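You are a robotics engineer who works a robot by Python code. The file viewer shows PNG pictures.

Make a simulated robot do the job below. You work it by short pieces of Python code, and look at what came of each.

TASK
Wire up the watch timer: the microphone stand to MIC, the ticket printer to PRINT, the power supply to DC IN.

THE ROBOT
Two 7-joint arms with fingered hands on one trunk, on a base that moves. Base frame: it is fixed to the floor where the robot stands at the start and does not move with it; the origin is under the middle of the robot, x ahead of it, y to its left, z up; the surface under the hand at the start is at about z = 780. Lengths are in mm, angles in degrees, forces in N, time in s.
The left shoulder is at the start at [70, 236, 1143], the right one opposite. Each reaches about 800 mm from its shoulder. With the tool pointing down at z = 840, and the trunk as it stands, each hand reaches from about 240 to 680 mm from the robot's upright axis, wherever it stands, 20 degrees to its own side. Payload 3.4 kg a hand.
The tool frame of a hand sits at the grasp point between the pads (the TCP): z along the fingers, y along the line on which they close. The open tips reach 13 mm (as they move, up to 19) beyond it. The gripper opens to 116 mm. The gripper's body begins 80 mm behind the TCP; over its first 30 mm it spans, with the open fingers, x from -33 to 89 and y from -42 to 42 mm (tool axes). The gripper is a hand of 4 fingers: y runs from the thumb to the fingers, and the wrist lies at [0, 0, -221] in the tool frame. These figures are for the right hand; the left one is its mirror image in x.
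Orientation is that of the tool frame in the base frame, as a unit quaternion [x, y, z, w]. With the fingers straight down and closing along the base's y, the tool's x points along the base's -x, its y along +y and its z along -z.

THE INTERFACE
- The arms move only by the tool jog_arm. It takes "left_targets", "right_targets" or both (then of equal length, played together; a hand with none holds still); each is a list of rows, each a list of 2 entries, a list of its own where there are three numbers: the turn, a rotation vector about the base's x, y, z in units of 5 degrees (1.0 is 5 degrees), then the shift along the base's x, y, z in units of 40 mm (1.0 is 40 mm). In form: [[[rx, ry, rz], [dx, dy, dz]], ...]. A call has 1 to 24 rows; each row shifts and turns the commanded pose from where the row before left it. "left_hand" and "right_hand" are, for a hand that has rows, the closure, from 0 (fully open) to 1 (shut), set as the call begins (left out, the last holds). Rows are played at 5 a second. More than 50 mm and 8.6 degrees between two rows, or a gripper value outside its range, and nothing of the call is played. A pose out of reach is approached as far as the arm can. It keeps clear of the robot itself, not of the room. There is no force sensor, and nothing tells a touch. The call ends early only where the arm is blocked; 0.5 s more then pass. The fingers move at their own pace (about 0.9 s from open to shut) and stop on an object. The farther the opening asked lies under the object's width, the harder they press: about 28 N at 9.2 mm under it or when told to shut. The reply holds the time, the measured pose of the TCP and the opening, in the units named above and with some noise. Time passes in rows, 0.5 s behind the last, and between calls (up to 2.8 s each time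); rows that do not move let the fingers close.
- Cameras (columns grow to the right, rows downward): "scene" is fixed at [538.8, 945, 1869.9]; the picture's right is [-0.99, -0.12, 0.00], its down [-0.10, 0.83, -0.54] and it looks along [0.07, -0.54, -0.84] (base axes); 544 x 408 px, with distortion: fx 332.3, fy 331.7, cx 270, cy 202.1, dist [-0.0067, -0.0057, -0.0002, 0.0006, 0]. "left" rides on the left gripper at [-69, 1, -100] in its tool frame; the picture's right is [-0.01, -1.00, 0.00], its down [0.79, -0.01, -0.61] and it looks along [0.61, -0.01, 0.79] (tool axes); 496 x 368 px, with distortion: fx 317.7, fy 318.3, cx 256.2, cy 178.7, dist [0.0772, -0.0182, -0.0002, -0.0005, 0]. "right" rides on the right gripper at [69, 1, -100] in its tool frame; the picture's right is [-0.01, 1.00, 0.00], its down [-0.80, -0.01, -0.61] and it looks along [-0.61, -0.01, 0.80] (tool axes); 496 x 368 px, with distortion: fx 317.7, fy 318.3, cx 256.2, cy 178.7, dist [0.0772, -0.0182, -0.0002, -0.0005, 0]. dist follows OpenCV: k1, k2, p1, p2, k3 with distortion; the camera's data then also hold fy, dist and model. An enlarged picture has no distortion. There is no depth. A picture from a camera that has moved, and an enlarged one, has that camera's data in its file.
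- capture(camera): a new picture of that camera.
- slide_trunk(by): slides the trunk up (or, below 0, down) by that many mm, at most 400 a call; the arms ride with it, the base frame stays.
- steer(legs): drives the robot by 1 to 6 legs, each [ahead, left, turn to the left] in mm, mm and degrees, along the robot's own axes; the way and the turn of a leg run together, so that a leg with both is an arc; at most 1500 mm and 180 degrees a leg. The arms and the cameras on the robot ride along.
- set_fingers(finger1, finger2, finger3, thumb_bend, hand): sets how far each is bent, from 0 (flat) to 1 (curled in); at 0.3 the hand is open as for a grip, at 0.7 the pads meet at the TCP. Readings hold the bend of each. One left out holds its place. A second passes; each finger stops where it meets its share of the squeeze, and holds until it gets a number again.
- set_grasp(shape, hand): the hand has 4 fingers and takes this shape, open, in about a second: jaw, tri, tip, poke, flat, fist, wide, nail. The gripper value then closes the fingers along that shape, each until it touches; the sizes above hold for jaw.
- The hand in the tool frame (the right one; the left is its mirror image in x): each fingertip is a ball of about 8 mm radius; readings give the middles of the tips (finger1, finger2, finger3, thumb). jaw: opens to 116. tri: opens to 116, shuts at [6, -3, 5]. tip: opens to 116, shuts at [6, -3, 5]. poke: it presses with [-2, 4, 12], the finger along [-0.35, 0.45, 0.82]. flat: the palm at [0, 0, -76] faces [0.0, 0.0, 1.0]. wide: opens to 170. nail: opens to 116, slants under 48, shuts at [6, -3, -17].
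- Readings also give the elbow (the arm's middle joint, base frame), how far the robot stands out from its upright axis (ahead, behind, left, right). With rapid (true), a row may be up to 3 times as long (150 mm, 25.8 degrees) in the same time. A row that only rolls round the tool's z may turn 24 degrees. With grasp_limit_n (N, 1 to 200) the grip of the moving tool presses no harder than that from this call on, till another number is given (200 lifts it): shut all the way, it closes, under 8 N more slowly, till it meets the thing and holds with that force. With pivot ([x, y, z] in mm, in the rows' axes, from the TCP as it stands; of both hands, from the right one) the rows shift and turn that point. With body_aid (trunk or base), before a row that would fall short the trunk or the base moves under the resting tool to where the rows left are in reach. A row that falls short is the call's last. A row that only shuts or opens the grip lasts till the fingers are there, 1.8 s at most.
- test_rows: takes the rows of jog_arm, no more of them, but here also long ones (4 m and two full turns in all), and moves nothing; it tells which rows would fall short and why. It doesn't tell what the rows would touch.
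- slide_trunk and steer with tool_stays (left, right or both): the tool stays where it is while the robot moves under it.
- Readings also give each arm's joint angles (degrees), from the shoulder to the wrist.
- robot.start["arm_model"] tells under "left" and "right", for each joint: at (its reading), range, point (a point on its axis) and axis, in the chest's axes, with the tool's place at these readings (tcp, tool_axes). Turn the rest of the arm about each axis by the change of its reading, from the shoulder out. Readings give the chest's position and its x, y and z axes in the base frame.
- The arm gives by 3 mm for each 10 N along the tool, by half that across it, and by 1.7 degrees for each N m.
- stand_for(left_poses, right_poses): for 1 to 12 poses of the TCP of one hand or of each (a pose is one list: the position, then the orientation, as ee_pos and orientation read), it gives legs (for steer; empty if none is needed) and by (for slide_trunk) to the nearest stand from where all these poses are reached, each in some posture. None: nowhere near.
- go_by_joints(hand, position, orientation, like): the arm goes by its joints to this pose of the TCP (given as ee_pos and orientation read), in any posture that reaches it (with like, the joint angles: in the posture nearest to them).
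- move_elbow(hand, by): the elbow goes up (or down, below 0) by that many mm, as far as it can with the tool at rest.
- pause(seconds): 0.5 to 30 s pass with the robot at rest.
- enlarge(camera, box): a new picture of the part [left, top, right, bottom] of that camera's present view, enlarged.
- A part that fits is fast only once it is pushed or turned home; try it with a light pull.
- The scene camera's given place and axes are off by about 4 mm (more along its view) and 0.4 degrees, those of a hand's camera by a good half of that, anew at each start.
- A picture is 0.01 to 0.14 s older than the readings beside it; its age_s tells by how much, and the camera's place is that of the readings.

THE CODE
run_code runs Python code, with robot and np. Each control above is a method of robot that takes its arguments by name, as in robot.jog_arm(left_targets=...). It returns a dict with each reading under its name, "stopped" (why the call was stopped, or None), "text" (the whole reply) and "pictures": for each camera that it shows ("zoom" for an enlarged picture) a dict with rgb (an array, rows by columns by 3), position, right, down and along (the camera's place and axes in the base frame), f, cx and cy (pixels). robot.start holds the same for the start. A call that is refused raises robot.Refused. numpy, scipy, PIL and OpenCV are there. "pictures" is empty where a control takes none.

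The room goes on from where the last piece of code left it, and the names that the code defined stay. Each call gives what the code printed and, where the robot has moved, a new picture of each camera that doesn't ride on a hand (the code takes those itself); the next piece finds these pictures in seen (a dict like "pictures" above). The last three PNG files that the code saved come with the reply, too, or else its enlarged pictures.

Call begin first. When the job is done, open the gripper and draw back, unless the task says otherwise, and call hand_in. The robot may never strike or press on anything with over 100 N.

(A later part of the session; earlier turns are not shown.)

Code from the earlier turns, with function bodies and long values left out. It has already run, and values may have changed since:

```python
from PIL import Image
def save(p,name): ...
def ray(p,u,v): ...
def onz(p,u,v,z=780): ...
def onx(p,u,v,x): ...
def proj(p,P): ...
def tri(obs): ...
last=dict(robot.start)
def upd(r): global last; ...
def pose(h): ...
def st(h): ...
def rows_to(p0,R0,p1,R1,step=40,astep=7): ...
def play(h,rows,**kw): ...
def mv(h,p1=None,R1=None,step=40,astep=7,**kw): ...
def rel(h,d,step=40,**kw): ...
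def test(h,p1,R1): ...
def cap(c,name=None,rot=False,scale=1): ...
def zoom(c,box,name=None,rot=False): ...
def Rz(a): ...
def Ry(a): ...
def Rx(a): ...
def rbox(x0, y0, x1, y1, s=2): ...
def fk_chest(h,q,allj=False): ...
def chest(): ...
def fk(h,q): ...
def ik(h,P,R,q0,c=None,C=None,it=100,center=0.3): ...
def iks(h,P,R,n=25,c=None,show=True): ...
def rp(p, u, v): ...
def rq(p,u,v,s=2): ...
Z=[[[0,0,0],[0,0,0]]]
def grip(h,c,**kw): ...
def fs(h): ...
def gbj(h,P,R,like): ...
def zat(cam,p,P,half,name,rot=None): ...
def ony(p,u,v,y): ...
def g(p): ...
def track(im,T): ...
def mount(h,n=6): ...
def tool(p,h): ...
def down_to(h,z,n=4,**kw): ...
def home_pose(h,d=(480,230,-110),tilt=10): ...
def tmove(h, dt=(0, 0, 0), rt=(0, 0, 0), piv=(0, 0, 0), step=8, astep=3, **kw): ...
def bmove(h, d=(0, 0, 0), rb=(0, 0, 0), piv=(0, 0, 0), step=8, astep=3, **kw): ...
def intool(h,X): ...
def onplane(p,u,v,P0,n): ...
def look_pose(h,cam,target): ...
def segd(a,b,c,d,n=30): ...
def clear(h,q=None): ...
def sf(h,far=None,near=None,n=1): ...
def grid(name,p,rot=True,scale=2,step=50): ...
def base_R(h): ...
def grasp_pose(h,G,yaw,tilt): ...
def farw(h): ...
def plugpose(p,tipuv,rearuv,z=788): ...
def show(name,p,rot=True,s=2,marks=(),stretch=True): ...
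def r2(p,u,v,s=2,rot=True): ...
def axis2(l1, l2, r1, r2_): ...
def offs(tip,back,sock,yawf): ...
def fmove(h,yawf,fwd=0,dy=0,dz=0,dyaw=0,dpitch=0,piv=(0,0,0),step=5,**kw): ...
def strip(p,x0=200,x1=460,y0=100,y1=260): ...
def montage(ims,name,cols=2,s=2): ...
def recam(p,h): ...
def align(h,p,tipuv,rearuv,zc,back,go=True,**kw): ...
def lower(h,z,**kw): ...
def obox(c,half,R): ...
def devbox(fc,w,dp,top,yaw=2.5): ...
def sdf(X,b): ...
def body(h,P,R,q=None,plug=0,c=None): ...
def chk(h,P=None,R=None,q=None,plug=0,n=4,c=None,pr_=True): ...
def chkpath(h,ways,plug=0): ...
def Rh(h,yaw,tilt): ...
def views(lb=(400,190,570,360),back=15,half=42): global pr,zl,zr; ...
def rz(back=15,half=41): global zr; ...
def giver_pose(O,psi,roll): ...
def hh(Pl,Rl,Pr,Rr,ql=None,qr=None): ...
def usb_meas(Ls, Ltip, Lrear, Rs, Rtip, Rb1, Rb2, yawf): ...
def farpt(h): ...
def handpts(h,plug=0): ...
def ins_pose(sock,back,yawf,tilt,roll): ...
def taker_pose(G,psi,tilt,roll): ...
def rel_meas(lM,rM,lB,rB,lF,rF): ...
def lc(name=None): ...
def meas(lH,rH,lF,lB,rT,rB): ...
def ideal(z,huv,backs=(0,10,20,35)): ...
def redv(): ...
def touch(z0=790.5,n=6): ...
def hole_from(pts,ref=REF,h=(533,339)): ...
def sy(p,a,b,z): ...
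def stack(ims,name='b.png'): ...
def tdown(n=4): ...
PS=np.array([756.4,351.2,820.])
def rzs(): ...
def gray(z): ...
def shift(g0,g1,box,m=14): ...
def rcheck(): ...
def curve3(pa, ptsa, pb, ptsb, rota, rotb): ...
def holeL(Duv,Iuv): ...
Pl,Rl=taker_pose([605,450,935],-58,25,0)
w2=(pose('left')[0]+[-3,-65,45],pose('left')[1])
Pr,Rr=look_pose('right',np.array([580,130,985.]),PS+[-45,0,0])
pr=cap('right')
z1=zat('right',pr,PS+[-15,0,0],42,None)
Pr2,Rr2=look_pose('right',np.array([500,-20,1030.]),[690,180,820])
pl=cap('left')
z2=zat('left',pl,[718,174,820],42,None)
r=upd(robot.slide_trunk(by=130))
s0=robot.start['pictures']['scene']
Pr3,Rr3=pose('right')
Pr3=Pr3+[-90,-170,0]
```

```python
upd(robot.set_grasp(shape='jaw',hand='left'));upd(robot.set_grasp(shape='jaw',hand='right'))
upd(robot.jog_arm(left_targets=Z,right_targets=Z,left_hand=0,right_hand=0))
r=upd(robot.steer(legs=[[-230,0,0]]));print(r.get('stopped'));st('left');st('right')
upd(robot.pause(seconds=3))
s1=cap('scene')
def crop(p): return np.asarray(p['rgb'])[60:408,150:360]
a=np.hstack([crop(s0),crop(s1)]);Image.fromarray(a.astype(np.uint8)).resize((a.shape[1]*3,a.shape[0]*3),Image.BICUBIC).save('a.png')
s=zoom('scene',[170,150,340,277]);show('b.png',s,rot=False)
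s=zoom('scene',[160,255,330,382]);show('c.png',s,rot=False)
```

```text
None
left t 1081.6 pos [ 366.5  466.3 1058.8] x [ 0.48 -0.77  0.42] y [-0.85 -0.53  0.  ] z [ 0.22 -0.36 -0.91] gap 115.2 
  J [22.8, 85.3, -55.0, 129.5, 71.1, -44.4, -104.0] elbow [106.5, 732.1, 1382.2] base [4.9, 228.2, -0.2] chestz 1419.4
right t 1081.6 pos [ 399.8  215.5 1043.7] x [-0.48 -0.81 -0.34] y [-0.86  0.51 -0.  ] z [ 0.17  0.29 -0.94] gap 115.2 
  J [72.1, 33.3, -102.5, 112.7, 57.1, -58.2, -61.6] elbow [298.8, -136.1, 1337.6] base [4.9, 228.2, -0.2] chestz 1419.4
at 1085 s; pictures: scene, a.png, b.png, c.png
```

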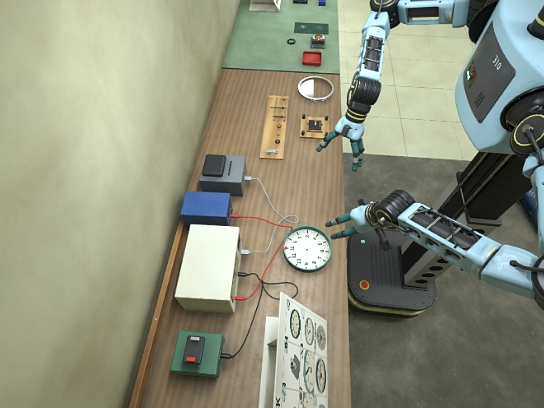

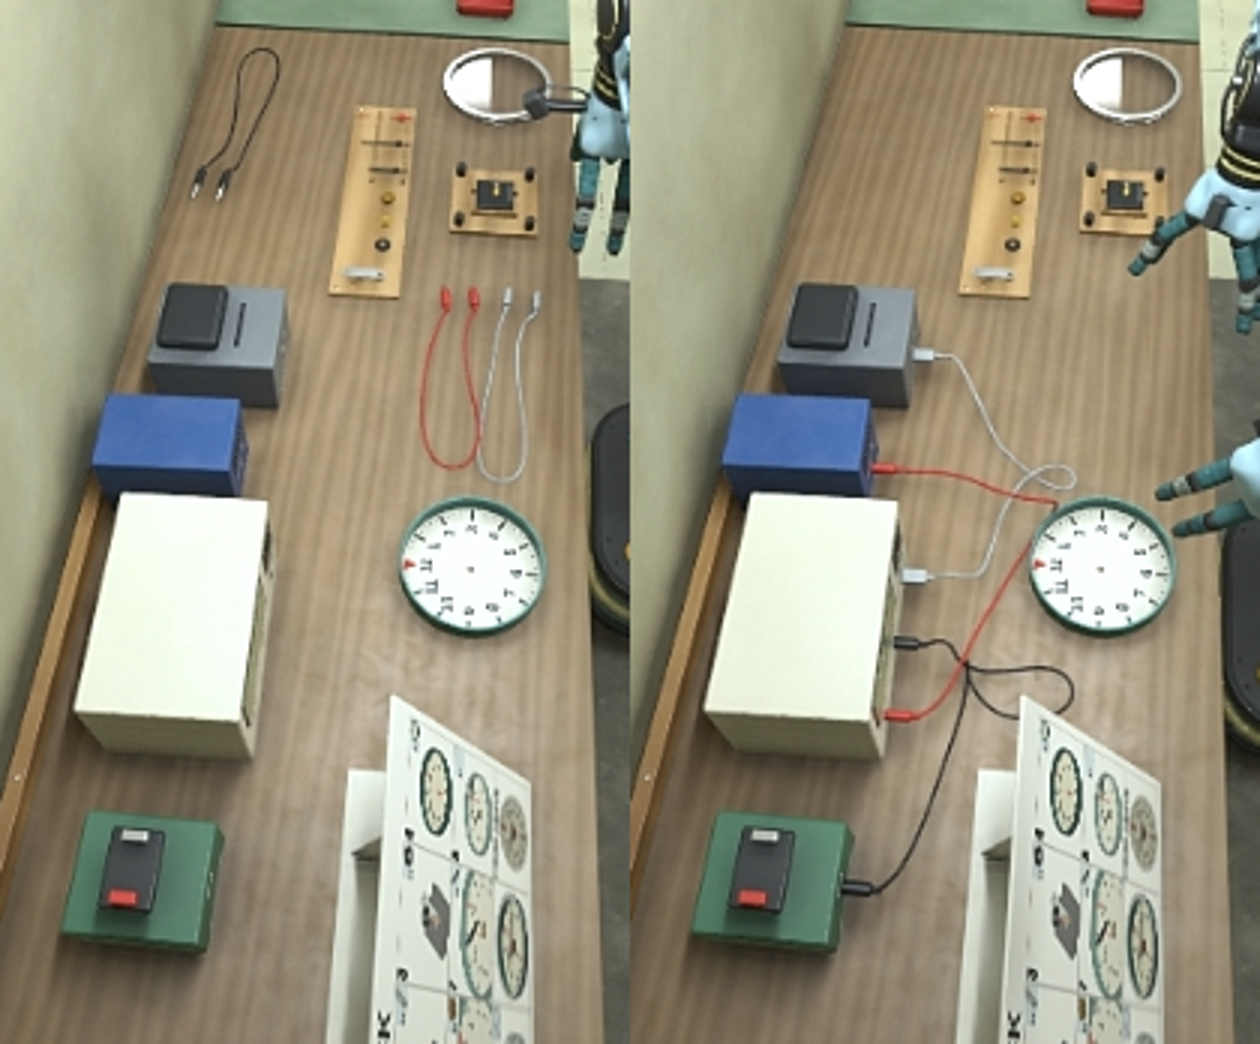

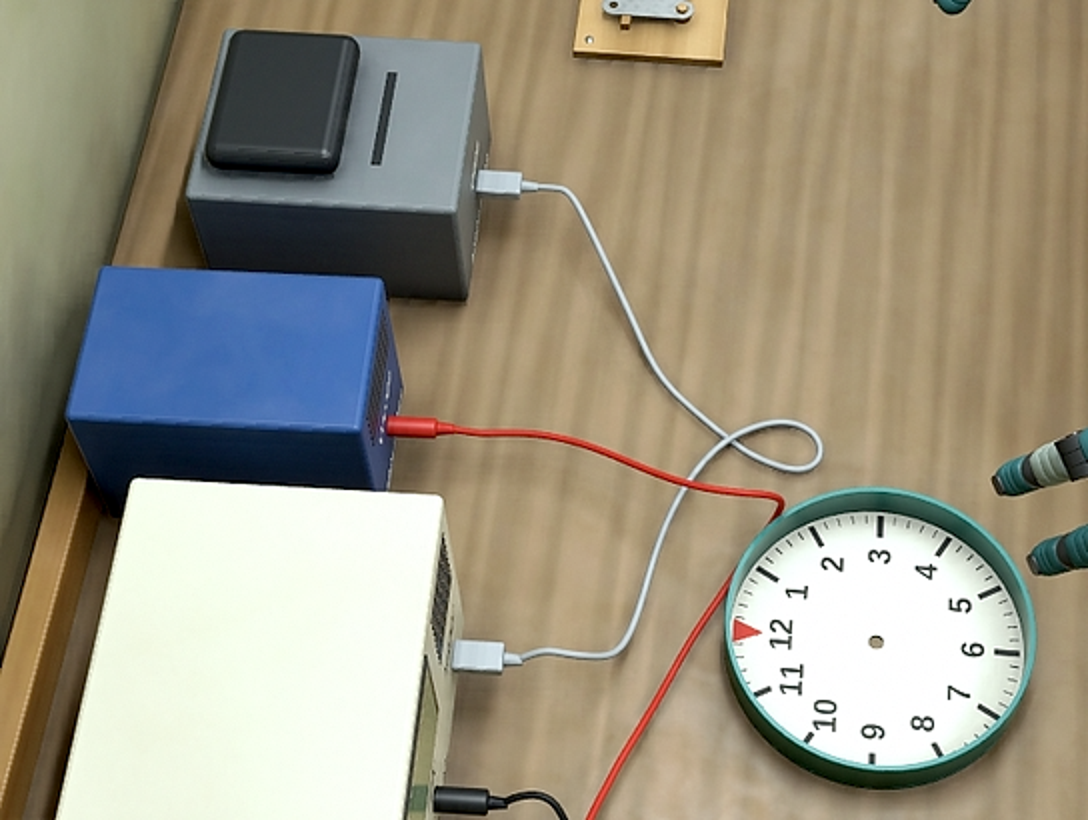

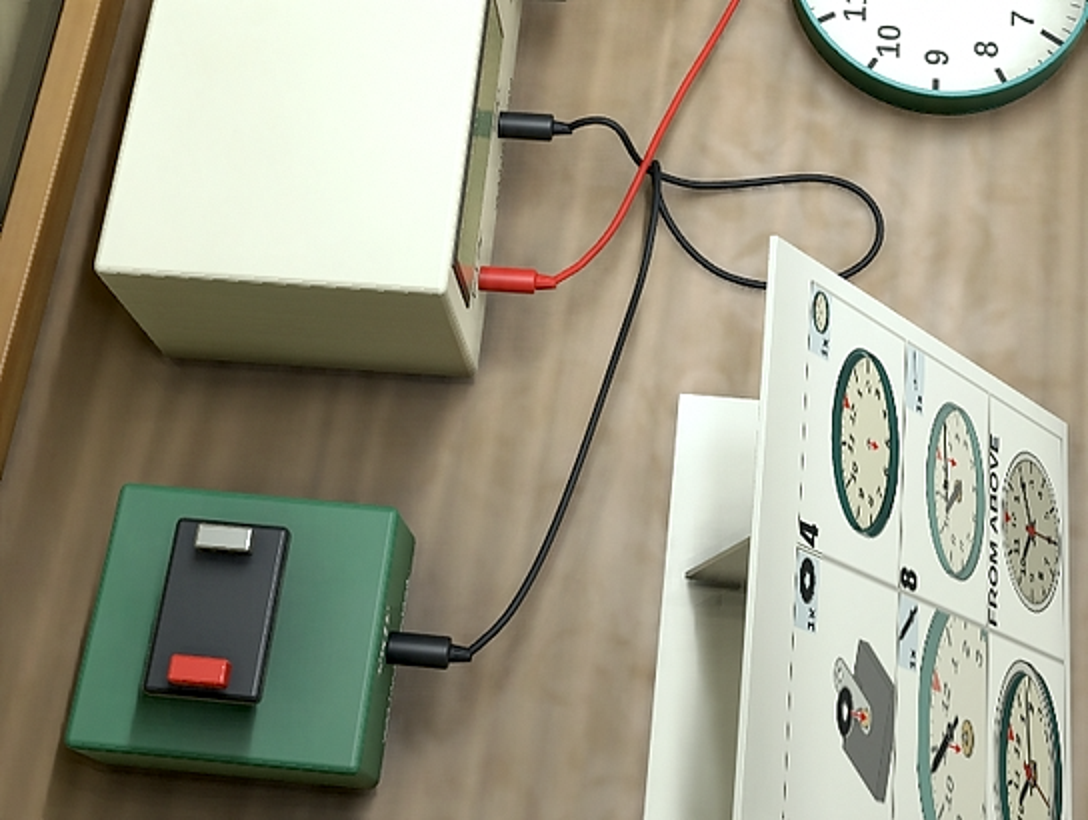

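Request:
hand_in()

```text
Handed in.
```

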